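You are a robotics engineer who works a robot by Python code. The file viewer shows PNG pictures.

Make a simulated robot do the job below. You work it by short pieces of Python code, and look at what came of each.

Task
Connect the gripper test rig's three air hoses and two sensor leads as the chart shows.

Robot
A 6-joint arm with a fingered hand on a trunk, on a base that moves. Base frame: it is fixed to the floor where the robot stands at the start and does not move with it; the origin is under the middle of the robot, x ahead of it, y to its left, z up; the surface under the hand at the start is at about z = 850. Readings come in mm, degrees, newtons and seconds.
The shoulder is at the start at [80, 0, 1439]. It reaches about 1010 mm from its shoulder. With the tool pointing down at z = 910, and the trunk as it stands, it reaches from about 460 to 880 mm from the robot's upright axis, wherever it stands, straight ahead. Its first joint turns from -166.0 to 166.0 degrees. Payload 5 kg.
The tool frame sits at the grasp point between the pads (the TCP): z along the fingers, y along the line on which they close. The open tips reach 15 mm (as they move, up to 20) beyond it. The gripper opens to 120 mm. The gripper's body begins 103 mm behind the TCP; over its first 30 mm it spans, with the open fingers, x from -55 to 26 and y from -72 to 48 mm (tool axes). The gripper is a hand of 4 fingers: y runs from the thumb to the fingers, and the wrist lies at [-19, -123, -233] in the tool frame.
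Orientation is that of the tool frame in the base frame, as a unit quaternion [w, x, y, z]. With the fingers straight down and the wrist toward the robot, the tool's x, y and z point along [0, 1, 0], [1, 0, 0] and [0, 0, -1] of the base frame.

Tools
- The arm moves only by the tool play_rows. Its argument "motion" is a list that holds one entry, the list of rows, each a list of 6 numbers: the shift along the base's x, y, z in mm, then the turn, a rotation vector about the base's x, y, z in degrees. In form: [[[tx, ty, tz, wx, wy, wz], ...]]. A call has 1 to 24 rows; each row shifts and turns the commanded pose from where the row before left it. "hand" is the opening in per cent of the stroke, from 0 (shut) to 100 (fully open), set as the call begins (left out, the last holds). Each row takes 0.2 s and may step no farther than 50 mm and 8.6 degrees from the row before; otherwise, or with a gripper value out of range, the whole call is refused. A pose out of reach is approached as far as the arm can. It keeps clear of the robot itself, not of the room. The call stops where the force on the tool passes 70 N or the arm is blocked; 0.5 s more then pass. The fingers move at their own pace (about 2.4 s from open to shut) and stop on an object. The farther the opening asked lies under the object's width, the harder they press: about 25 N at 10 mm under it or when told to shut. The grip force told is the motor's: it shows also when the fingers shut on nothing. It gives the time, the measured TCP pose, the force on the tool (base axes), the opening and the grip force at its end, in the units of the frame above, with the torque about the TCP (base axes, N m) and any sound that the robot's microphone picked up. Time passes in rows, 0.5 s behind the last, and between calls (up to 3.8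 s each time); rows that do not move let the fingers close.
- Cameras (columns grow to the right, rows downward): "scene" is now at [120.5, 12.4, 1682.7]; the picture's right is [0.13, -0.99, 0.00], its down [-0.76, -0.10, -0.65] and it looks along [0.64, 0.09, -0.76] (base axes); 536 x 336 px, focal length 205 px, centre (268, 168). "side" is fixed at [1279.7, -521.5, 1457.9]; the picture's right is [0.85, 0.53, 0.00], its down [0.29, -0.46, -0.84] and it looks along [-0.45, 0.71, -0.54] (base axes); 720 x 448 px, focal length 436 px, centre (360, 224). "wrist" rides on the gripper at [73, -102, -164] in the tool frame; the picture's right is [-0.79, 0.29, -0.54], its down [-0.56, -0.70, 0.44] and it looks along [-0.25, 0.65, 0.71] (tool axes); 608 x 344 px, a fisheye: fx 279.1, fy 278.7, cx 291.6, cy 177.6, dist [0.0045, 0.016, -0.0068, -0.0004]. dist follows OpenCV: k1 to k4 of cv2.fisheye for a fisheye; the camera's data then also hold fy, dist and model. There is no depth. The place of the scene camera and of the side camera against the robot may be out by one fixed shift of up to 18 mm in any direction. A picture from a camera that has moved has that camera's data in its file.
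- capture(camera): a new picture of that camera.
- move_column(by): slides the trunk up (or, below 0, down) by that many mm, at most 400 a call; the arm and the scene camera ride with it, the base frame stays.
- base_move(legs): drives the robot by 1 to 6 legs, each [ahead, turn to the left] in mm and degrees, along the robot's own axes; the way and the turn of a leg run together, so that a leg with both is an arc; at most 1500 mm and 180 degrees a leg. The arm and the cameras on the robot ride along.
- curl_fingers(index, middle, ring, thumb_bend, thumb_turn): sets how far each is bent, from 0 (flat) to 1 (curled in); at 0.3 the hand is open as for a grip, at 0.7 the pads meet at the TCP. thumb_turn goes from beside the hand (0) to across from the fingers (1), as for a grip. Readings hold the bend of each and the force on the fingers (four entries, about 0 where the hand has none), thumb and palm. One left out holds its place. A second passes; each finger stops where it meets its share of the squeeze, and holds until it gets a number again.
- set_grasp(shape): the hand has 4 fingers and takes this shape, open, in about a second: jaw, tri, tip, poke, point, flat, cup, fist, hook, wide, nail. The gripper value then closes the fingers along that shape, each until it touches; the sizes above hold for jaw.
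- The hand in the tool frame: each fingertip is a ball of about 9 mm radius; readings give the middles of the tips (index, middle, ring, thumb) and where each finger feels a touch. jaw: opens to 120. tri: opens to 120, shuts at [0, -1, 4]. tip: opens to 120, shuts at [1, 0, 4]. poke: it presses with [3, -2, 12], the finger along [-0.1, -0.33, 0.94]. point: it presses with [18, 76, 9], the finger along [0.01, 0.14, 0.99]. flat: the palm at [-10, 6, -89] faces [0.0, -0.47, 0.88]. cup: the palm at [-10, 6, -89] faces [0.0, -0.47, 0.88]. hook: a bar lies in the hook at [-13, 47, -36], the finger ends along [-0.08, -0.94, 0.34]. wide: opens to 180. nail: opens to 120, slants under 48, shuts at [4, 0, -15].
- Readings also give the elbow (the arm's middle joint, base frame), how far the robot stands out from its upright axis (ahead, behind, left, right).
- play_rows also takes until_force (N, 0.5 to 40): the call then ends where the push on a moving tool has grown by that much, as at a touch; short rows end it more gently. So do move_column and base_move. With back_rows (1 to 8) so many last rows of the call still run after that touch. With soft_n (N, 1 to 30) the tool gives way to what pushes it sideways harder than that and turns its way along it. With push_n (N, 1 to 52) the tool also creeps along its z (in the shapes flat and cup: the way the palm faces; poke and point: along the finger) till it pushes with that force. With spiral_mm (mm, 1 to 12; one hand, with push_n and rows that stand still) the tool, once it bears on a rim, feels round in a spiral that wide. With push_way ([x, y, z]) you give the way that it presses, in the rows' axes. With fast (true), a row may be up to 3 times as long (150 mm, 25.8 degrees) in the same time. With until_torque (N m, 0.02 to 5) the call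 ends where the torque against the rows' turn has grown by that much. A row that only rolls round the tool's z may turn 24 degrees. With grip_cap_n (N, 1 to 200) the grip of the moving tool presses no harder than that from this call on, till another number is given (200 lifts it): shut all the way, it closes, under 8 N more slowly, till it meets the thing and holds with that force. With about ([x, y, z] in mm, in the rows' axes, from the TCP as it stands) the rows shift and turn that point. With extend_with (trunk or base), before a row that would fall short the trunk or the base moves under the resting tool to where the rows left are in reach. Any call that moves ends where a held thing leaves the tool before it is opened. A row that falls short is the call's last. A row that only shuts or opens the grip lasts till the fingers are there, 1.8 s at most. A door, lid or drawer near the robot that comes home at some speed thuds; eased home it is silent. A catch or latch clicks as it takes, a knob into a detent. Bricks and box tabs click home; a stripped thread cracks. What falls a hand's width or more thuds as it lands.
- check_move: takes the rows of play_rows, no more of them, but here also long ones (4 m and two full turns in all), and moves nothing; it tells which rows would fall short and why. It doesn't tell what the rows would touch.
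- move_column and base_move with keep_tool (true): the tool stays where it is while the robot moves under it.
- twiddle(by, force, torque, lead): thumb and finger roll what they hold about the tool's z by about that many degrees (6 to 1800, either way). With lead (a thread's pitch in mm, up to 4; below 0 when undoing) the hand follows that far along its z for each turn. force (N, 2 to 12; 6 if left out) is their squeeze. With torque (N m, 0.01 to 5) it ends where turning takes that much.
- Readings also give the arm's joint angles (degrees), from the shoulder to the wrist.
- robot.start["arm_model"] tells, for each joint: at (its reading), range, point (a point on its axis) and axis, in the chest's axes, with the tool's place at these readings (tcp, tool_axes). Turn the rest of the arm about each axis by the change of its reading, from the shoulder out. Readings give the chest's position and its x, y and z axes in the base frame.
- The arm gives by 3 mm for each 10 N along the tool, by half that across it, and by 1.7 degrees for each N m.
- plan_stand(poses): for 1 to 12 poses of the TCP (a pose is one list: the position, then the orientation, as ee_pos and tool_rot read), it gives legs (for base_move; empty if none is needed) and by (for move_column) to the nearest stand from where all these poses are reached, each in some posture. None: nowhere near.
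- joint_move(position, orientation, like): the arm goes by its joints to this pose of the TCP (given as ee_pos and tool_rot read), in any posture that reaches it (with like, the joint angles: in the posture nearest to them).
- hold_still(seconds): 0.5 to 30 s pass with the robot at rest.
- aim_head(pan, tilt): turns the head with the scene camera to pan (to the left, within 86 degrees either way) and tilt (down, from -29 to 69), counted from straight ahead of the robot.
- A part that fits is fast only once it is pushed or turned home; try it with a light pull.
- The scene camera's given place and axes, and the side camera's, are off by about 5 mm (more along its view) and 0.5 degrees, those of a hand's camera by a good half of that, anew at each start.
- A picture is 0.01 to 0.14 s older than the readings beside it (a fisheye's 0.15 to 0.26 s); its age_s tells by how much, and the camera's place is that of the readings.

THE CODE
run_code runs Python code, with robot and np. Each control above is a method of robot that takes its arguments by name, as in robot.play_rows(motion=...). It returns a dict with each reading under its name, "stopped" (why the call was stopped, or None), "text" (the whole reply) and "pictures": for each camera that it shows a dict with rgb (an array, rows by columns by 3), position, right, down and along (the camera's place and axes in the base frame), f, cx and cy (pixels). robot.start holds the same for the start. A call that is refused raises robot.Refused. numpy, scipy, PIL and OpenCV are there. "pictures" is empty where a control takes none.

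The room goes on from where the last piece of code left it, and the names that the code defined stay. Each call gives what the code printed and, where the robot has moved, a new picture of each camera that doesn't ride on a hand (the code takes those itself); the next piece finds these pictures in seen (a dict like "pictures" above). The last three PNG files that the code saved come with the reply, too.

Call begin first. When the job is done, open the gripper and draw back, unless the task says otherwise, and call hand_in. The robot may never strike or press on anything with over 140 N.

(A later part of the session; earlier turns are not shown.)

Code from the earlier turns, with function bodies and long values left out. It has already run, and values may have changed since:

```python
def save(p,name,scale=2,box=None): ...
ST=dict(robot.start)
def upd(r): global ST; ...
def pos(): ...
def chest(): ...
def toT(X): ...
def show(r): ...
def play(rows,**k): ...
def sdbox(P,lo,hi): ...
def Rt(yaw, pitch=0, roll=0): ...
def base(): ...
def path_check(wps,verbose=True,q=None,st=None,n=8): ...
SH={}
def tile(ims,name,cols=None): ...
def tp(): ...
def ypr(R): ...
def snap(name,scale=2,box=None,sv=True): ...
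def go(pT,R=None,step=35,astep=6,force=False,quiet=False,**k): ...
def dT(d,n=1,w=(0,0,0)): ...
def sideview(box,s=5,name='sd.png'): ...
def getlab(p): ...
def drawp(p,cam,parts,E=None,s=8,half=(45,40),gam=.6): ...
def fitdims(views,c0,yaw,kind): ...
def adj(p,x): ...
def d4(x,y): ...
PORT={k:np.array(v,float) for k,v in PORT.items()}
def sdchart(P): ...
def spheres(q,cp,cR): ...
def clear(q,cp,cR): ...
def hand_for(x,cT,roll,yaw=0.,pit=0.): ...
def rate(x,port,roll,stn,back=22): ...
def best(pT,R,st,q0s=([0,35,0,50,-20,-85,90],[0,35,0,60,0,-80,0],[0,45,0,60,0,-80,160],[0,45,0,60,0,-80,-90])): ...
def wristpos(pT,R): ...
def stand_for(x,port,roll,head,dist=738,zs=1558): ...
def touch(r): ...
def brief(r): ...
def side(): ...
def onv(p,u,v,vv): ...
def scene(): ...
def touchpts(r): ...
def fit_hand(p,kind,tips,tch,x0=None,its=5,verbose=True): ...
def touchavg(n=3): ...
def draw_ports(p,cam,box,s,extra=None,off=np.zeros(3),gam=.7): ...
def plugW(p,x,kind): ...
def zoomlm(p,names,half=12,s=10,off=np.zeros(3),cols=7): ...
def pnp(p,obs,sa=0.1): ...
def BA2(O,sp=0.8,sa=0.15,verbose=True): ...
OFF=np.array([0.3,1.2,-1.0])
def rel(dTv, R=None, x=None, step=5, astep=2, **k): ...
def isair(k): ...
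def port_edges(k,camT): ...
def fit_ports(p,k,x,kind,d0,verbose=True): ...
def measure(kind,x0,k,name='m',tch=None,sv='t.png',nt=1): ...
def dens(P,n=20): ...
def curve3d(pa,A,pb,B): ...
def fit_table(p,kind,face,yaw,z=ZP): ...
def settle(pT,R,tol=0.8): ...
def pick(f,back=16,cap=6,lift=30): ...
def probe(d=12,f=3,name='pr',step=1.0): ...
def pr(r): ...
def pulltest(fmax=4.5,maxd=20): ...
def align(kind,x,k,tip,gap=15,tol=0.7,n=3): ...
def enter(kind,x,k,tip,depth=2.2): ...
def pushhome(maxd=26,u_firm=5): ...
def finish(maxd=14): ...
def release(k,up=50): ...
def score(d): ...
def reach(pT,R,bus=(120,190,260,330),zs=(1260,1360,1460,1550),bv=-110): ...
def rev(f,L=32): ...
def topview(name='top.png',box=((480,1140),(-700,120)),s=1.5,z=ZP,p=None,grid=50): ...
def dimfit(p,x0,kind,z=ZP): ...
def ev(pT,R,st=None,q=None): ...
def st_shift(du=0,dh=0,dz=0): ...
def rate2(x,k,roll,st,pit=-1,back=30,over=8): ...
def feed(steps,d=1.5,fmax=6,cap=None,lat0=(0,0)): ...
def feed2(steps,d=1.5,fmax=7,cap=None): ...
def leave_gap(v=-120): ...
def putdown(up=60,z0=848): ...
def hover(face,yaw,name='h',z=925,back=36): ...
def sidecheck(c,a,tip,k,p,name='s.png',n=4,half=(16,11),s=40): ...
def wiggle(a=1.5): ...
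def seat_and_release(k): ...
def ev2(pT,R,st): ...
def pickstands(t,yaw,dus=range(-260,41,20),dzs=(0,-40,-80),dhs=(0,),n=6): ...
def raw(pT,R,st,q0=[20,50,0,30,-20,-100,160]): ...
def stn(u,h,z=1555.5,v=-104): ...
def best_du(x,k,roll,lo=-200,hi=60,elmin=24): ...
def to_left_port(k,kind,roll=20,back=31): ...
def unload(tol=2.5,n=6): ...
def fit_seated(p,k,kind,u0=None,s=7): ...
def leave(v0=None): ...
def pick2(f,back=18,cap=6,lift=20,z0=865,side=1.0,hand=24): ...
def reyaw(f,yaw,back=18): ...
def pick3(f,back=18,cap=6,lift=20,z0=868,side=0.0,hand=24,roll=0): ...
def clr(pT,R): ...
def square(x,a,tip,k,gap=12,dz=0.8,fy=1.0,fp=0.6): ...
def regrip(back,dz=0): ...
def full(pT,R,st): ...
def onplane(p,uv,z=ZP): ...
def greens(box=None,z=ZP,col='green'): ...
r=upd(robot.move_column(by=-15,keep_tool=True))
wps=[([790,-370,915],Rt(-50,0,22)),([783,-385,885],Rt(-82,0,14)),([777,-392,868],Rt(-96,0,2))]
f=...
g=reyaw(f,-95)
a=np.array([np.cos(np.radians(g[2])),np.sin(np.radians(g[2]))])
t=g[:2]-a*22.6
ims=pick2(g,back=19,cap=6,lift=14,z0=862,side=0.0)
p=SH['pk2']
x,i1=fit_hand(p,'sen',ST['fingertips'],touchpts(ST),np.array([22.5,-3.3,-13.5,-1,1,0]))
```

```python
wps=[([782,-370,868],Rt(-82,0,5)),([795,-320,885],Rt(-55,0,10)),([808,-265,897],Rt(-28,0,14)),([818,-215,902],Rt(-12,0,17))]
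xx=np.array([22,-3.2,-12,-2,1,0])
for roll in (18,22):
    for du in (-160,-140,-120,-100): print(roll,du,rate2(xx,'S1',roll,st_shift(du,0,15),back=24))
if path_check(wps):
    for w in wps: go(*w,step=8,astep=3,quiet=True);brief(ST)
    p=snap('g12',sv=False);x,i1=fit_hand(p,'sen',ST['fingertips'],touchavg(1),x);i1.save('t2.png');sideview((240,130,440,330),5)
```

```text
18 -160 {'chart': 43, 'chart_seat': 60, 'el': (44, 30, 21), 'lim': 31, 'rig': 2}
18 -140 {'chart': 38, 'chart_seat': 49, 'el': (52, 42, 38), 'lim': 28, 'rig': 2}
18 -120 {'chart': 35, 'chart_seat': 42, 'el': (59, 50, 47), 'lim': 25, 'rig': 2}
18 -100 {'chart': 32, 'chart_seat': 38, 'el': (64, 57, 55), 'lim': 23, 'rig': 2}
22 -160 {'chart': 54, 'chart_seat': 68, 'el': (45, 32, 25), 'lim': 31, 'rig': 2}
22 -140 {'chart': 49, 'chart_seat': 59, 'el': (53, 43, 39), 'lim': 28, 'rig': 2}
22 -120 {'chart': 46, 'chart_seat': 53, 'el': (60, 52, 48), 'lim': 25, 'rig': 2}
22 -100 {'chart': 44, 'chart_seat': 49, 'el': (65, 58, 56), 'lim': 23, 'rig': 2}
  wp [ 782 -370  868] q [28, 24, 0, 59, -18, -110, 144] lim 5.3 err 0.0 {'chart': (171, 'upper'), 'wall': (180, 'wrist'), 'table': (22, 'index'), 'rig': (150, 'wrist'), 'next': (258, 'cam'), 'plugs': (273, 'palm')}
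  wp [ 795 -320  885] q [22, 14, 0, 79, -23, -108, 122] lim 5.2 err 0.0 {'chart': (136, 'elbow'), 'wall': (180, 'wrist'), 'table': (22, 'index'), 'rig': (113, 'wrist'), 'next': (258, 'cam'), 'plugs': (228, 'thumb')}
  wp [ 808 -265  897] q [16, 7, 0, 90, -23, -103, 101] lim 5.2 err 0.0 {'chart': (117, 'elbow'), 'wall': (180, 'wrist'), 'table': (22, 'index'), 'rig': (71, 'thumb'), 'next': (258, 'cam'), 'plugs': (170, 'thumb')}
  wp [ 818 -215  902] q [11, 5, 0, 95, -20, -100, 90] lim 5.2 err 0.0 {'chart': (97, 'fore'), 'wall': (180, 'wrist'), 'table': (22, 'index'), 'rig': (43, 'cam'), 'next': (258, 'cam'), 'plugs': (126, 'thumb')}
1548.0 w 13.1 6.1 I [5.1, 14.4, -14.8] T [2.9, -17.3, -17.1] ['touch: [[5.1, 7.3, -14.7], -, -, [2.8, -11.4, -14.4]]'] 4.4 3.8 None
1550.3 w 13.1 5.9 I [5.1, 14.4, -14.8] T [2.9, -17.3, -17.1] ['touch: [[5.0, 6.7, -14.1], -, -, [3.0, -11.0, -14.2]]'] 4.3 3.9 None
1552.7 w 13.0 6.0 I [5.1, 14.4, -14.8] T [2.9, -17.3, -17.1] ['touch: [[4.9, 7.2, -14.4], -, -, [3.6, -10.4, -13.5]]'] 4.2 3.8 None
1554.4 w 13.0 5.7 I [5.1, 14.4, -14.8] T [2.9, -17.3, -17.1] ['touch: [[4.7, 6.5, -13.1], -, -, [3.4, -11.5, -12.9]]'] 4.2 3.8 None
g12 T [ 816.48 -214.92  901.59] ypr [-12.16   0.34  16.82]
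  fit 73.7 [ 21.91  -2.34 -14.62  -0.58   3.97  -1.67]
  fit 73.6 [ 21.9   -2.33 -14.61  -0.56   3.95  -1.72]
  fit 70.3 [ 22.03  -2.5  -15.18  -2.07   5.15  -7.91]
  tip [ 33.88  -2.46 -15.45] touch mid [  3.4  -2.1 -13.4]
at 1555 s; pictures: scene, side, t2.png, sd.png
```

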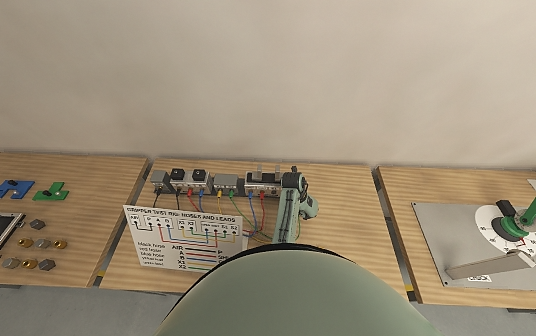

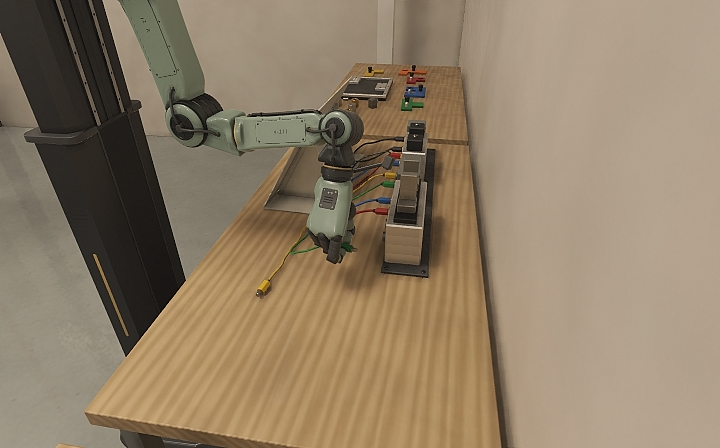

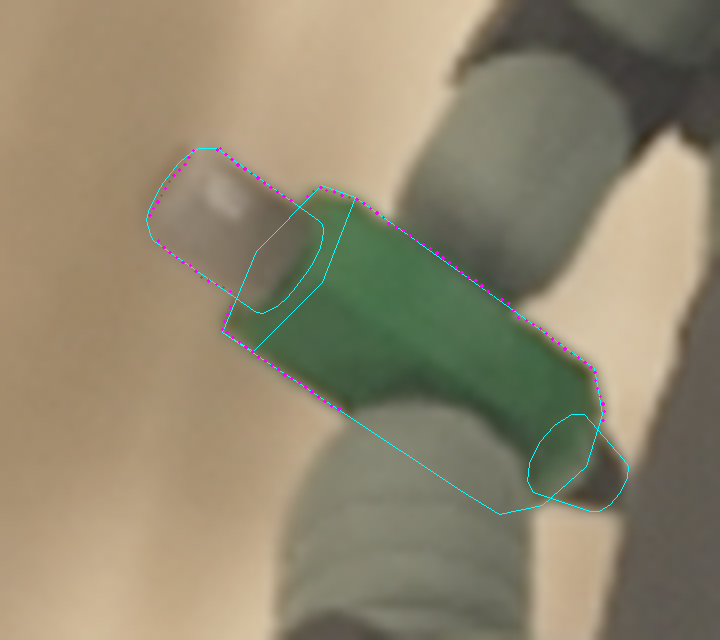

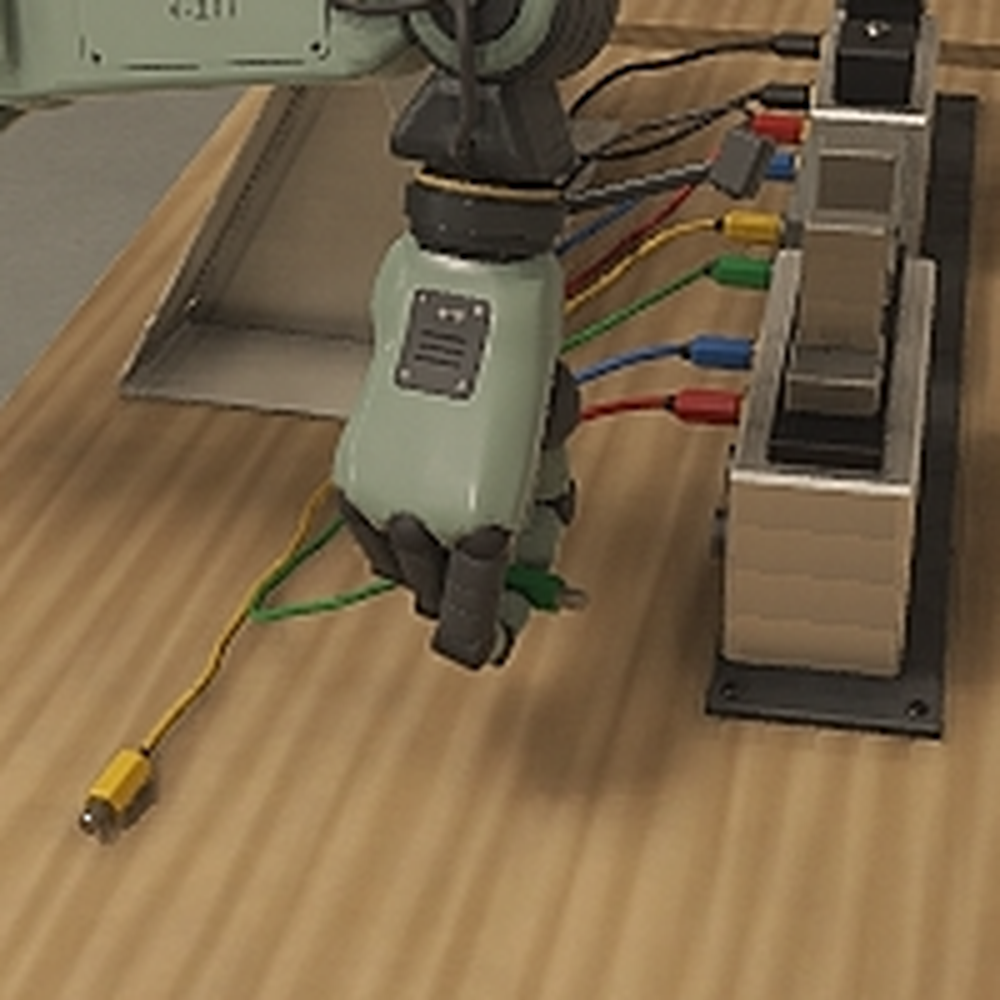

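```python
r=upd(robot.move_column(by=15,keep_tool=True))
r=upd(robot.base_move(legs=[[-110,0]],keep_tool=True));show(r);print(base())
pT,R=hand_for(np.r_[x[:3],-2,1.5,0],PORT['S1']-OFF-[24,0,0],20,pit=-0.5);print(pT,ypr(R))
wps=[([836,-160,902],Rt(-6,0,19)),(pT,R)]
if path_check(wps):
    for w in wps: go(*w,step=6,astep=2,quiet=True,until_force=6);brief(ST)
    x,c,a,tip=measure('sen',x,'S1','g13',nt=1);sidecheck(c,a,tip,'S1',SH['g13'],half=(14,14),s=34);save(SH['g13'],'g13.png')
```

```text
stop: None | T [ 816.26 -213.95  901.8 ] F [ 0.42 -0.82  0.4 ] tq [-0.01  0.03  0.02] w 13.0 5.9 q [8.6, 20.7, 0.0, 70.8, -20.1, -93.7, 94.8] t 1559.3
   > touch: [[4.6, 7.5, -13.7], -, -, [3.2, -10.9, -13.2]]
[ 209.09 -111.39    2.5 ]
[851.39 -99.13 896.  ] [-1.95  1.69 19.95]
  wp [ 836 -160  902] q [4, 22, 0, 69, -18, -93, 94] lim 21.4 err 0.0 {'chart': (74, 'fore'), 'wall': (195, 'cam'), 'table': (56, 'index'), 'rig': (10, 'cam'), 'next': (468, 'palm'), 'plugs': (72, 'thumb')}
  wp [851. -99. 896.] q [-2, 26, 0, 62, -17, -91, 96] lim 21.4 err 0.0 {'chart': (39, 'fore'), 'wall': (178, 'cam'), 'table': (49, 'index'), 'rig': (1, 'cam'), 'next': (468, 'palm'), 'plugs': (16, 'thumb')}
1562.1 w 11.8 5.9 I [4.9, 11.6, -15.0] T [2.6, -19.5, -16.3] ['touch: [[5.8, 5.7, -14.3], -, -, [2.9, -10.7, -12.8]]'] 5.0 4.4 None
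1565.1 w 11.5 5.6 I [4.9, 11.6, -15.0] T [3.3, -17.5, -16.3] ['touch: [[5.7, 6.9, -14.2], -, -, [3.1, -10.8, -12.7]]'] 4.6 4.1 None
g13 T [850.99 -98.94 895.22] ypr [-1.81  2.12 19.84]
  fit 61.9 [ 21.84  -2.75 -13.41  -2.02   4.28  -7.59]
  fit 61.4 [ 21.45  -2.59 -12.7   -1.07   3.6   -0.51]
  fit 61.3 [ 21.45  -2.63 -12.74  -1.18   3.75  -0.56]
  tip [ 33.8   -3.17 -14.31] touch mid [  3.95  -2.1  -13.25]
  few port edges
  port reg d [ 0.57  0.52 -0.16] prior [ 0.57  0.52 -0.16] n 0
axis yaw,pitch-up [-0.65  2.72] TIP-PORT [-12.12   0.29  -0.51]
at 1566 s; pictures: scene, side, t.png, s.png, g13.png
```

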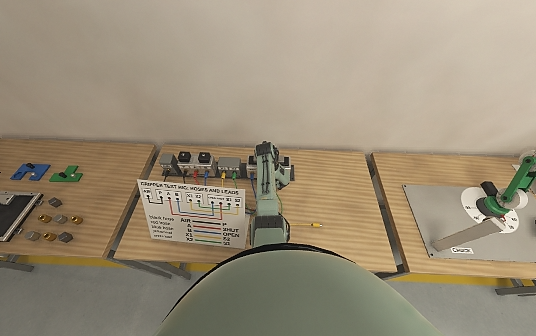

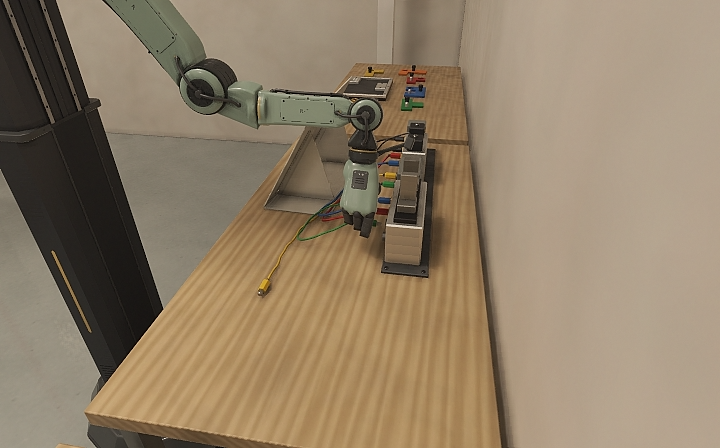

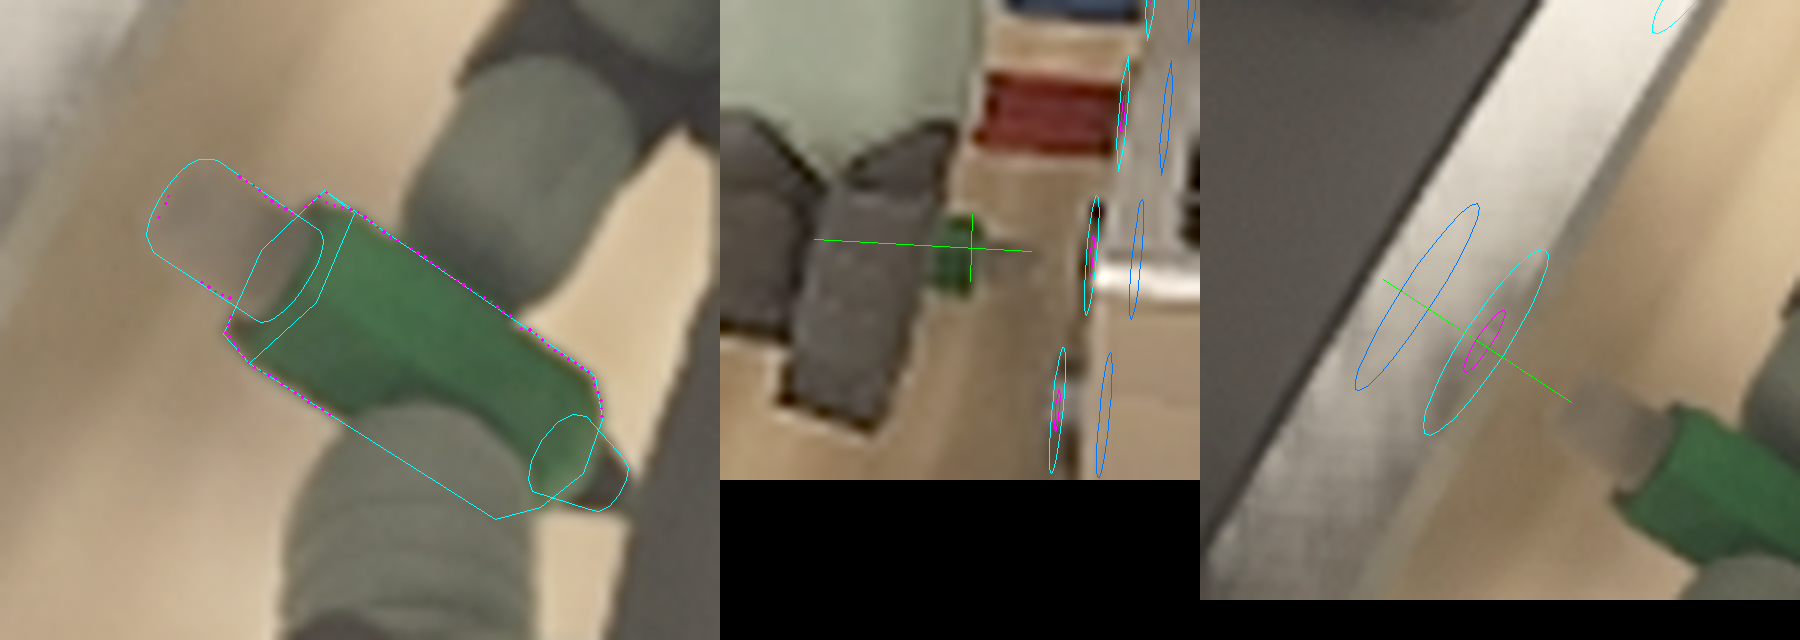

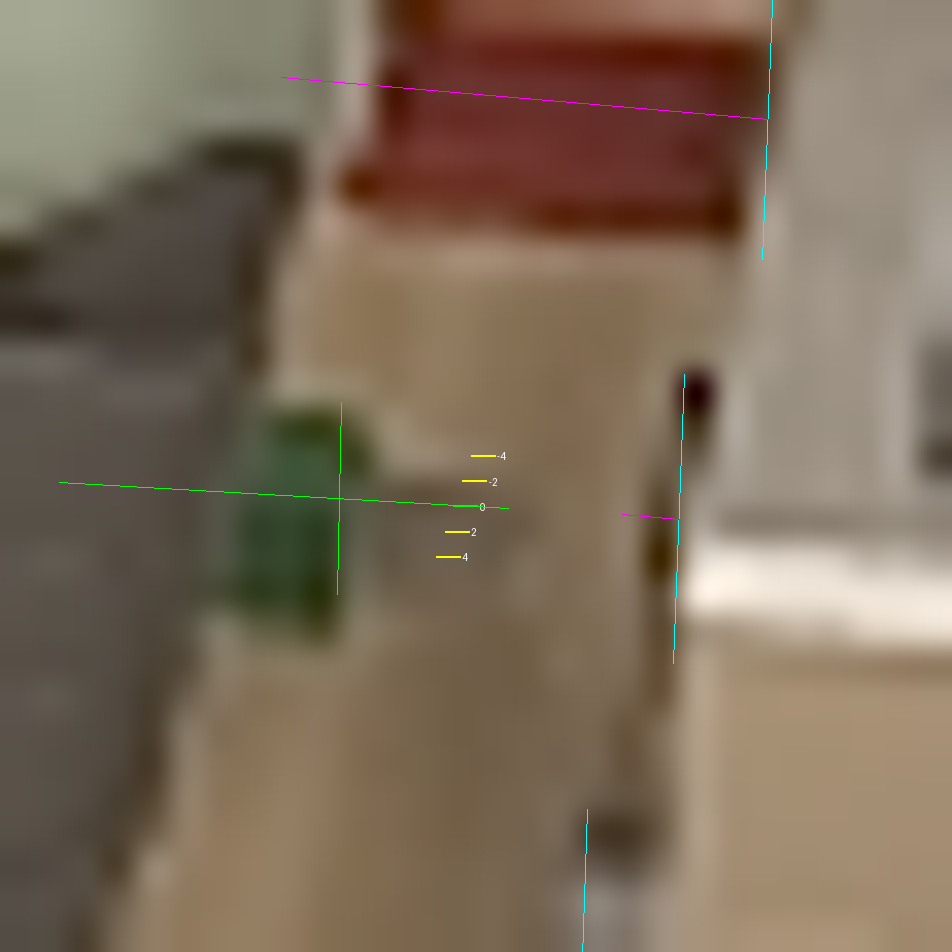

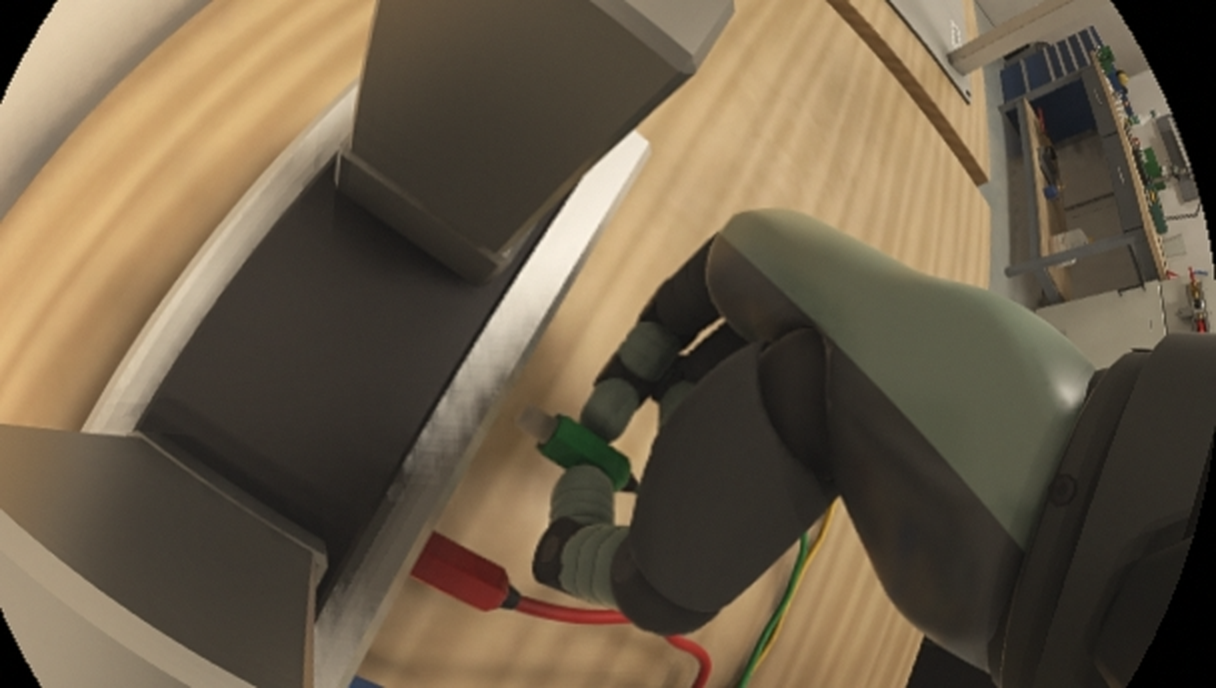

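```python
xs,im=fit_seated(SH['g13'],'SHUT','air')
r=play(dT([6,0.3,0.3],3)+[[0]*6]*2);pr(r)
x,c,a,tip=measure('sen',x,'S1','g14',nt=1);sidecheck(c,a,tip,'S1',SH['g14'],half=(14,14),s=34);xs,im=fit_seated(SH['g14'],'SHUT','air')
```

```text
SHUT face-port u -2.5 dv 1.0 yaw -0.3 roll 38 score 84
u 857.2 F [-0.03  0.04  0.04] w 11.5 5.5 ff [4.7, 0.0, 0.0, 0.1, 4.1, 0.1] ['touch: [[5.1, 6.7, -13.9], -, -, [2.6, -11.1, -13.3]]']
g14 T [856.38 -98.41 896.81] ypr [-1.83  2.22 19.9 ]
  fit 61.6 [ 21.8   -2.08 -12.02   0.88   0.95  -1.02]
  fit 61.6 [ 21.93  -2.33 -12.84  -0.47   2.34  -7.1 ]
  fit 61.5 [ 21.79  -2.13 -12.09   0.7    1.18  -0.98]
  tip [ 33.79  -1.9  -12.22] touch mid [  4.03  -2.08 -13.42]
  few port edges
  port reg d [ 0.69  0.12 -1.2 ] prior [ 0.69  0.12 -1.2 ] n 0
axis yaw,pitch-up [-2.23 -1.49] TIP-PORT [-6.69 -0.06 -2.42]
SHUT face-port u -3.1 dv 0.9 yaw -0.3 roll -22 score 81
at 1568 s; pictures: scene, side, t.png, s.png
```

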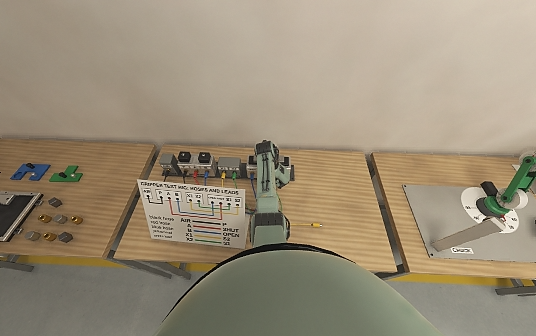

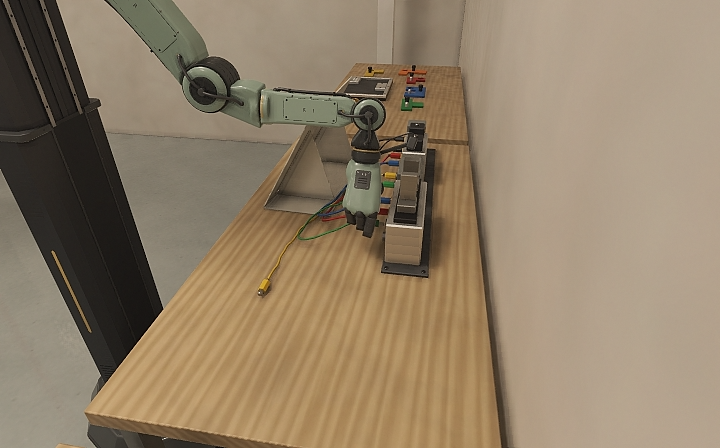

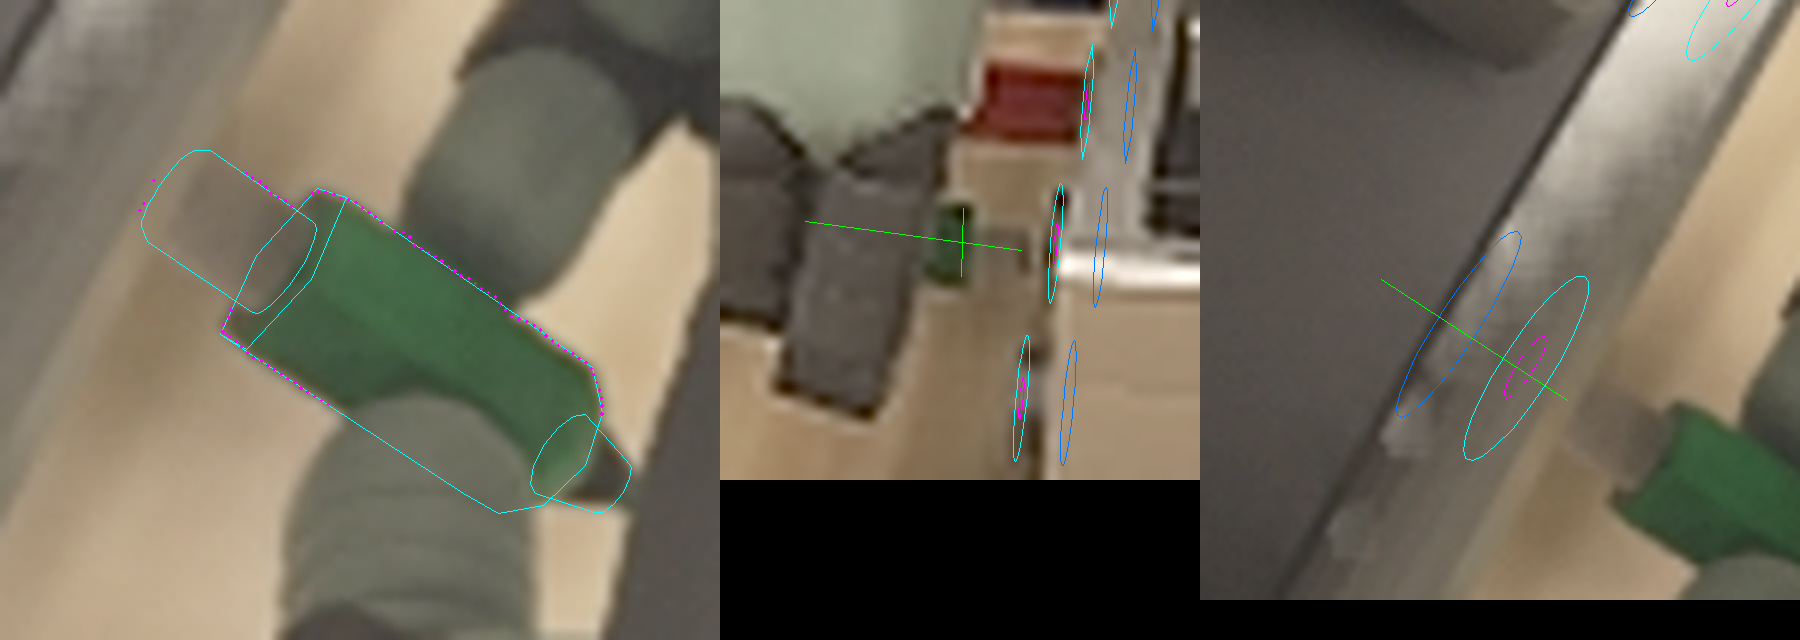

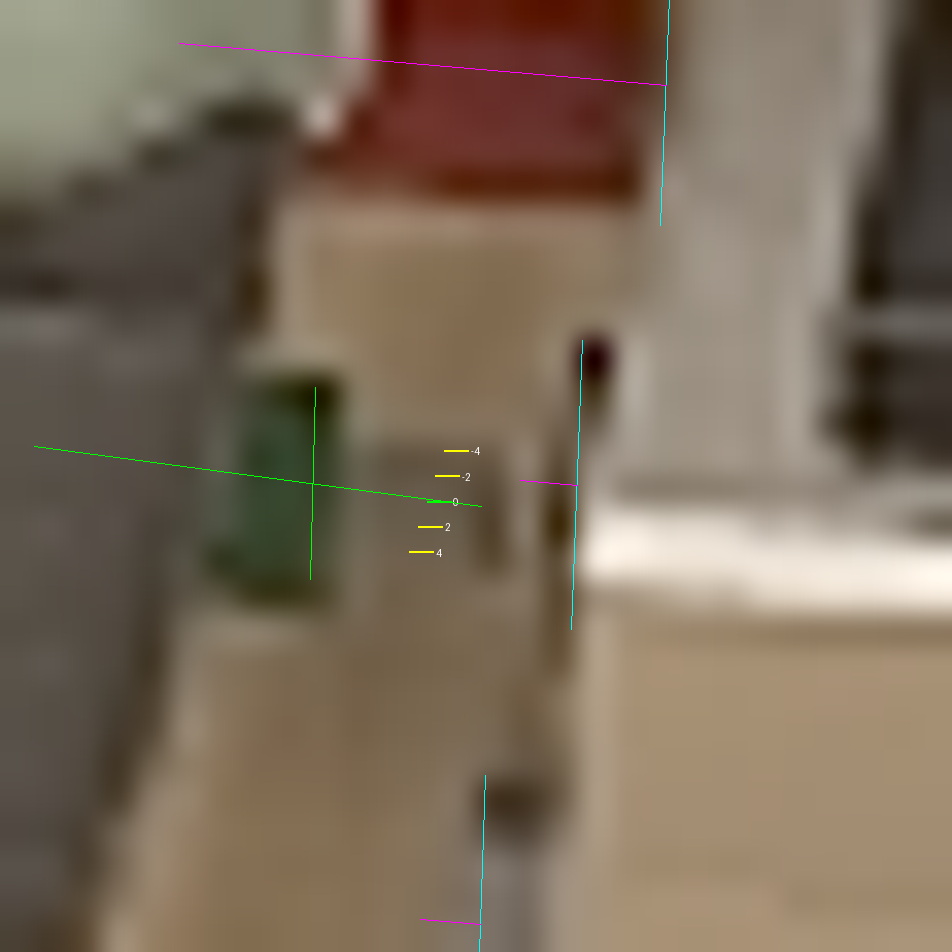

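```python
r=play(dT([2.5,0.5,0.2],2)+dT([4,0,0],4)+[[0]*6]*2);pr(r)
r=feed2(4,d=1.2,fmax=3.8,cap=8)
x,c,a,tip=measure('sen',x,'S1','g15',nt=1,sv='t2.png');sidecheck(c,a,tip,'S1',SH['g15'],half=(14,14),s=34);print('pinch - port',c-a*(x[0]-3.5)-PORT['S1'])
```

```text
u 862.8 F [-0.91  0.36 -0.02] w 11.4 6.2 ff [3.9, 0.0, 0.0, 0.1, 3.6, 0.0] ['touch: [[4.7, 6.8, -12.7], -, -, [3.4, -10.0, -14.5]]']
u 862.9 F [-1.15 -0.34  0.14] w 9.2 8.3 ff [6.6, 0.1, 0.0, 0.0, 6.1, 0.1] ['touch: [[4.8, 6.8, -12.9], -, -, [3.8, -9.5, -14.0]]']
u 864.6 F [-2.43 -0.2  -0.17] w 9.1 7.8 ff [6.4, 0.0, 0.0, 0.0, 6.0, 0.0] ['touch: [[4.8, 6.8, -11.8], -, -, [2.8, -9.7, -13.2]]']
u 866.5 F [-4.64 -0.49  0.14] w 8.8 8.2 ff [6.4, 0.1, 0.1, 0.0, 6.0, 0.0] ['touch: [[5.1, 6.9, -11.9], -, -, [2.7, -10.4, -12.6]]']
g15 T [865.73 -99.06 897.39] ypr [-1.76  2.08 19.82]
  fit 50.5 [ 18.28  -3.51 -12.41  -8.11  13.03  -4.73]
  fit 50.1 [ 17.94  -2.9  -11.44  -6.22  11.56  -0.17]
  fit 49.9 [ 17.95  -2.89 -11.42  -6.18  11.53  -0.19]
  tip [ 29.85  -5.16 -15.12] touch mid [  4.05  -1.38 -12.65]
  few port edges
  port reg d [ 0.68  0.46 -1.65] prior [ 0.68  0.46 -1.65] n 0
axis yaw,pitch-up [ 2.05 13.04] TIP-PORT [-1.15  1.81  1.76]
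pinch - port [-27.22   0.88  -4.28]
at 1574 s; pictures: scene, side, t.png, t2.png, s.png
```

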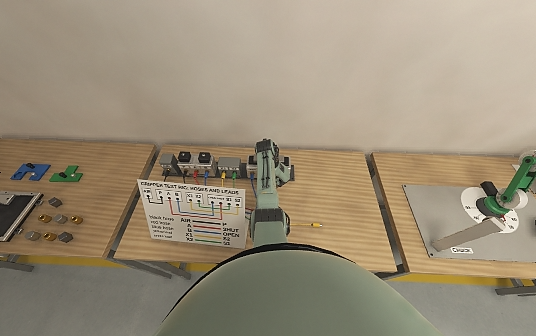

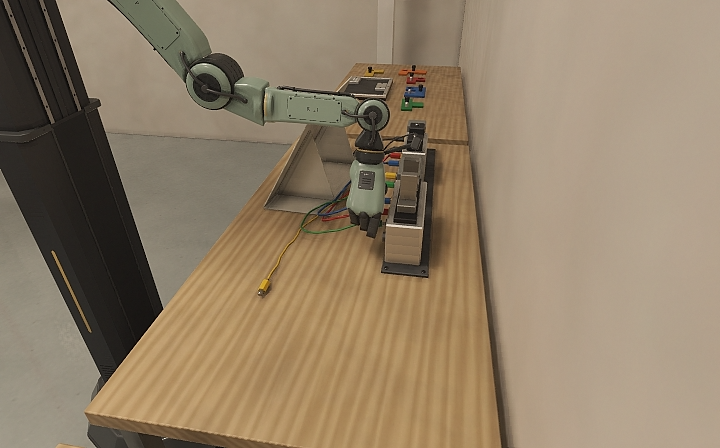

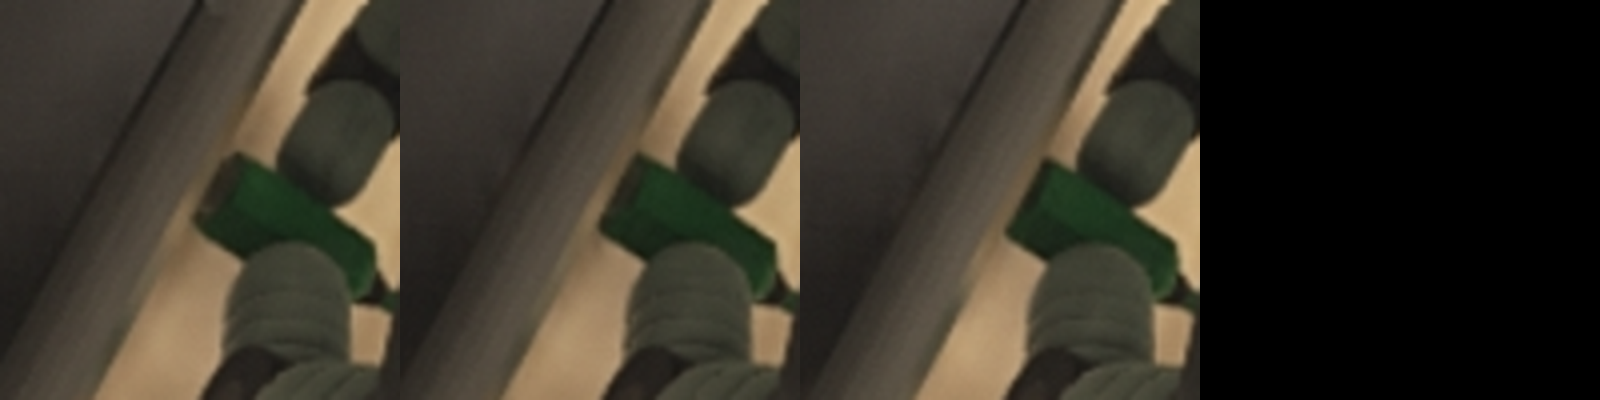

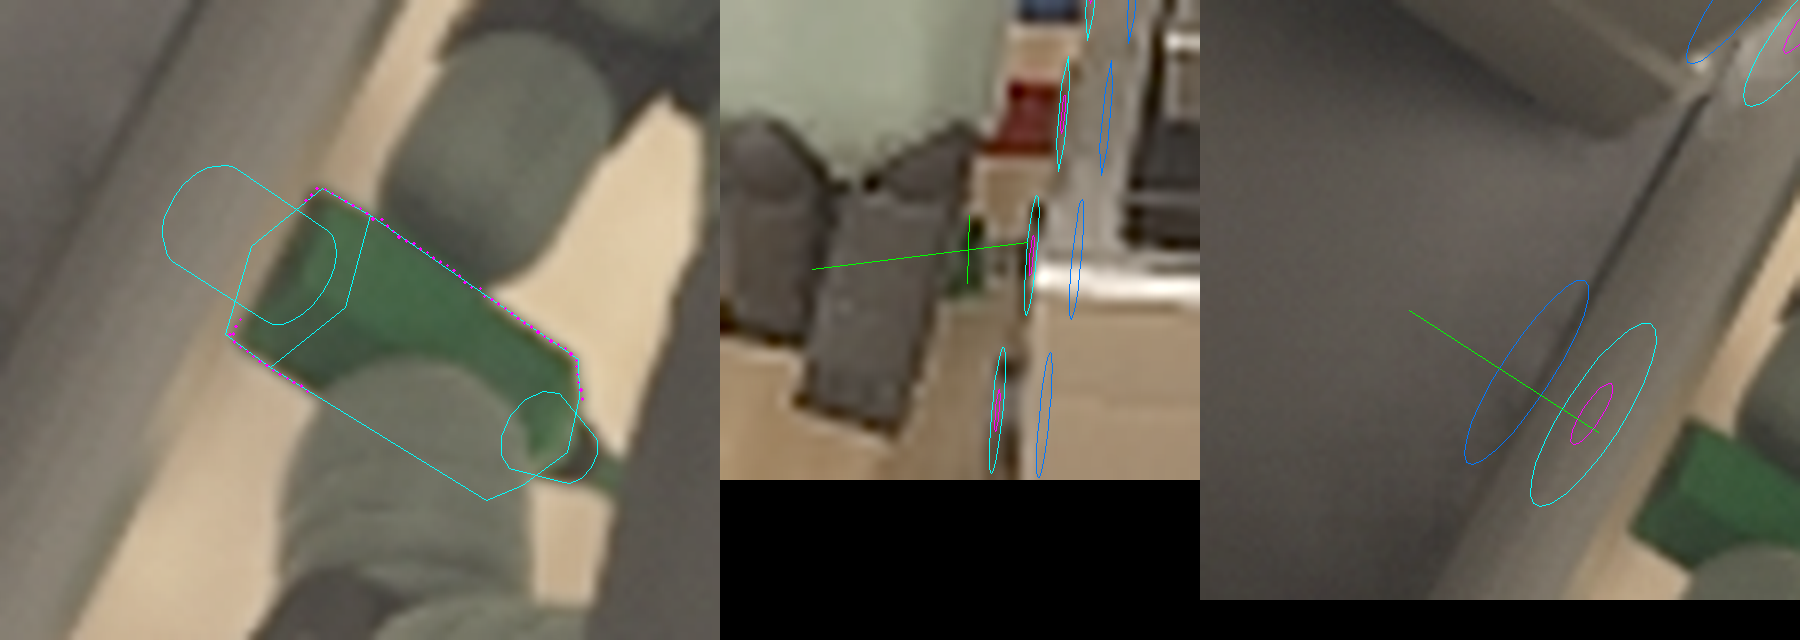

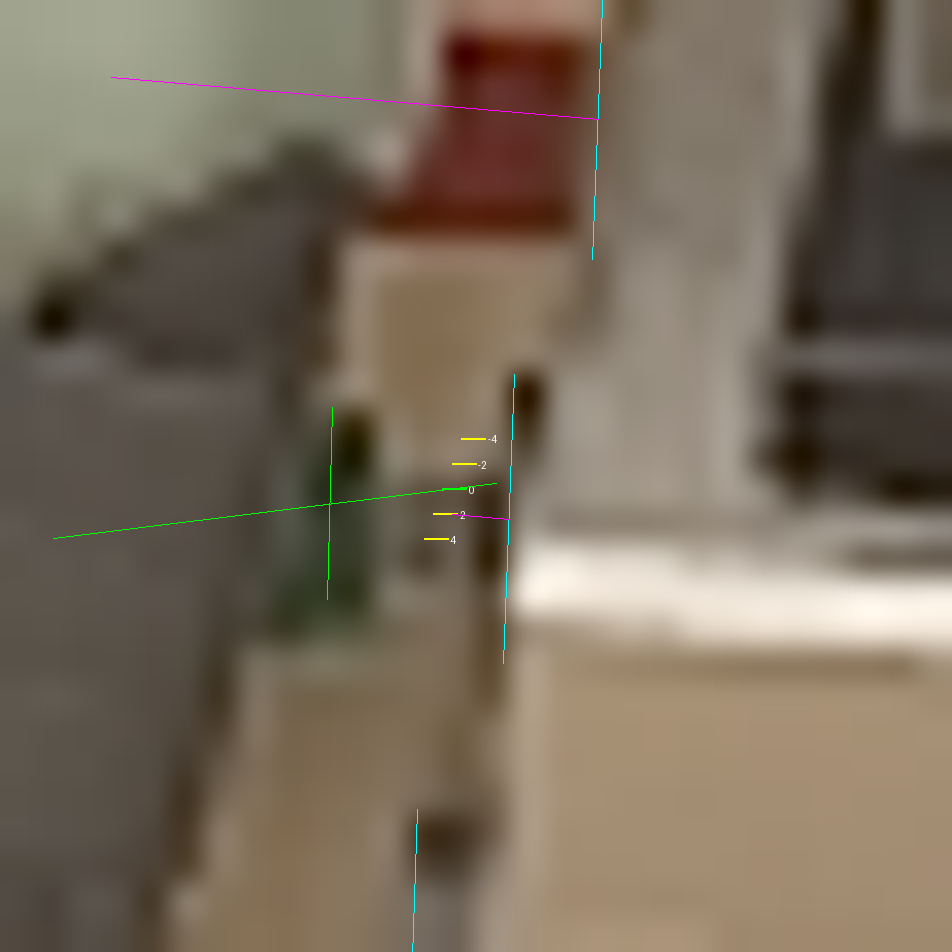

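```python
r=play([[0]*6]*3,hand=0,grip_cap_n=17);pr(r)
r=feed2(8,d=1.5,fmax=10.5)
p=snap('g16',sv=False);p['ee']=pos();xs,im=fit_seated(p,'S1','sen',u0=-6);im.save('t2.png');sideview((350,195,410,245),14)
```

```text
u 866.8 F [-4.53 -0.81 -0.21] w 9.0 17.3 ff [13.6, 0.0, 0.0, 0.0, 13.3, 0.1] ['touch: [[6.5, 6.7, -12.5], -, -, [4.4, -8.7, -13.2]]']
u 867.6 F [-5.82 -2.11  0.88] w 7.6 16.7 ff [15.9, 0.0, 0.1, 0.0, 14.4, 0.0] ['touch: [[5.1, 7.2, -10.3], -, -, [2.7, -8.8, -12.0]]']
u 868.0 F [-6.57 -0.16  1.29] w 7.4 16.5 ff [15.4, 0.0, 0.0, 0.0, 15.8, 0.0] ['touch: [[4.4, 7.2, -11.1], -, -, [2.9, -9.1, -11.8]]']
u 867.5 F [-10.35  -0.37   0.79] w 7.3 17.1 ff [15.0, 0.0, 0.0, 0.1, 16.1, 0.0] ['touch: [[5.3, 5.3, -10.1], -, -, [3.5, -9.6, -11.4]]']
u 867.9 F [-12.16   0.01   0.93] w 7.3 16.6 ff [15.3, 0.0, 0.1, 0.0, 16.3, 0.0] ['touch: [[4.4, 6.4, -9.4], -, -, [2.4, -9.8, -12.1]]']
g16 T [867.93 -99.87 896.61] ypr [-1.82  2.11 19.84]
S1 face-port u -6.0 dv 1.0 yaw -0.9 roll 19 score 35
at 1580 s; pictures: scene, side, t.png, t2.png, sd.png
```

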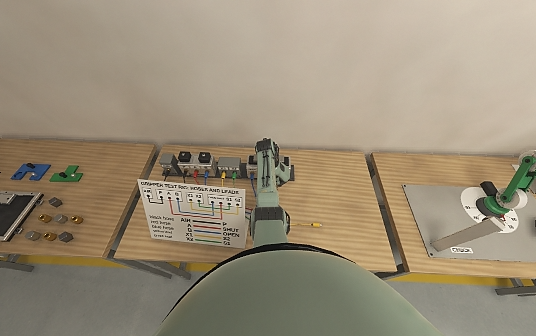

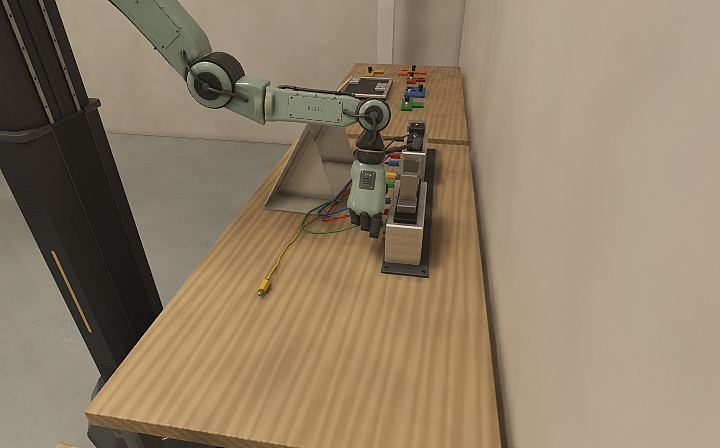

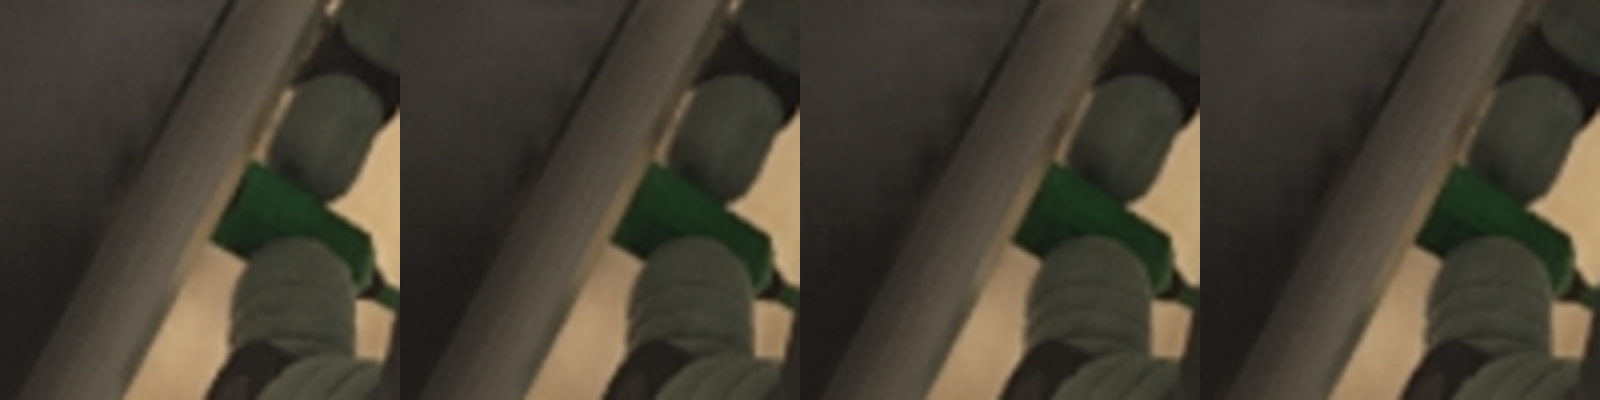

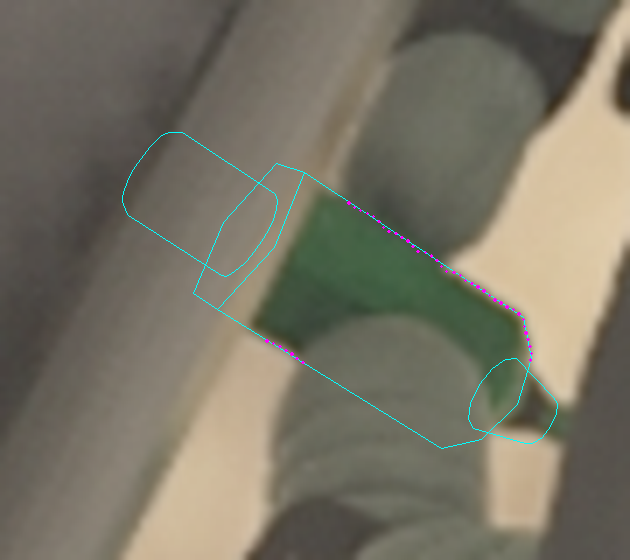

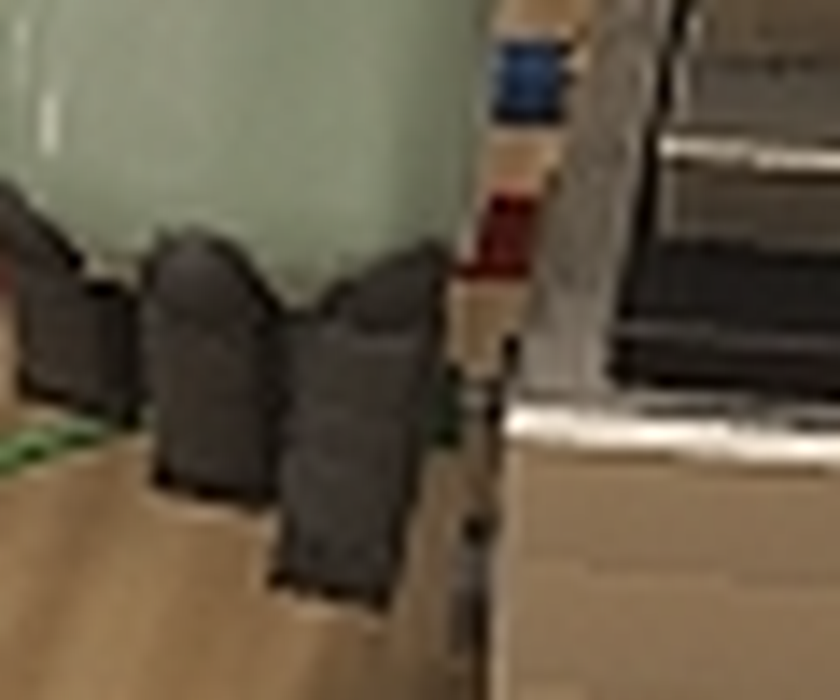

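```python
st=chest();q=best(toT(tp()[0])+[7,0,0],tp()[1],st);S=spheres(q,*st)
print([(toT(s[0]).round().tolist(),s[1],round(float(sdbox(toT(s[0])[None],PORT['S2']-[0,11,11],PORT['S2']+[8,11,11])[0]-s[1]),1)) for s in S if s[2]=='index'])
r=play([[0]*6]*3,hand=0,grip_cap_n=40);pr(r)
r=feed2(8,d=1.5,fmax=20)
```

```text
[([892.0, -172.0, 976.0], 13, 44.0), ([890.0, -171.0, 960.0], 13, 27.8), ([889.0, -170.0, 943.0], 13, 12.2), ([887.0, -169.0, 926.0], 13, 0.3), ([887.0, -169.0, 926.0], 11, 2.3), ([885.0, -154.0, 919.0], 11, 1.9), ([884.0, -139.0, 911.0], 11, 4.8)]
u 870.4 F [-11.3    0.46   2.01] w 7.1 25.1 ff [24.1, 0.0, 0.0, 0.0, 26.5, 0.1] ['touch: [[1.3, 6.2, -9.1], -, -, [2.1, -9.4, -10.4]]']
u 871.2 F [-10.93   2.29   3.81] w 7.1 25.2 ff [23.6, 0.0, 0.0, 0.1, 26.8, 0.0] ['touch: [[1.9, 5.9, -8.7], -, -, [1.8, -10.2, -10.7]]']
u 871.4 F [-12.14   1.97   2.99] w 7.1 24.8 ff [23.0, 0.0, 0.1, 0.0, 26.0, 0.1] ['touch: [[2.3, 6.5, -9.1], -, -, [2.7, -8.9, -11.9]]']
u 874.3 F [-9.8   0.46  2.18] w 7.1 25.3 ff [22.2, 0.1, 0.1, 0.0, 23.4, 0.1] ['touch: [[2.1, 6.4, -9.5], -, -, [2.1, -8.6, -10.7]]', 'heard: snap']
at 1584 s; pictures: scene, side, t.png
```

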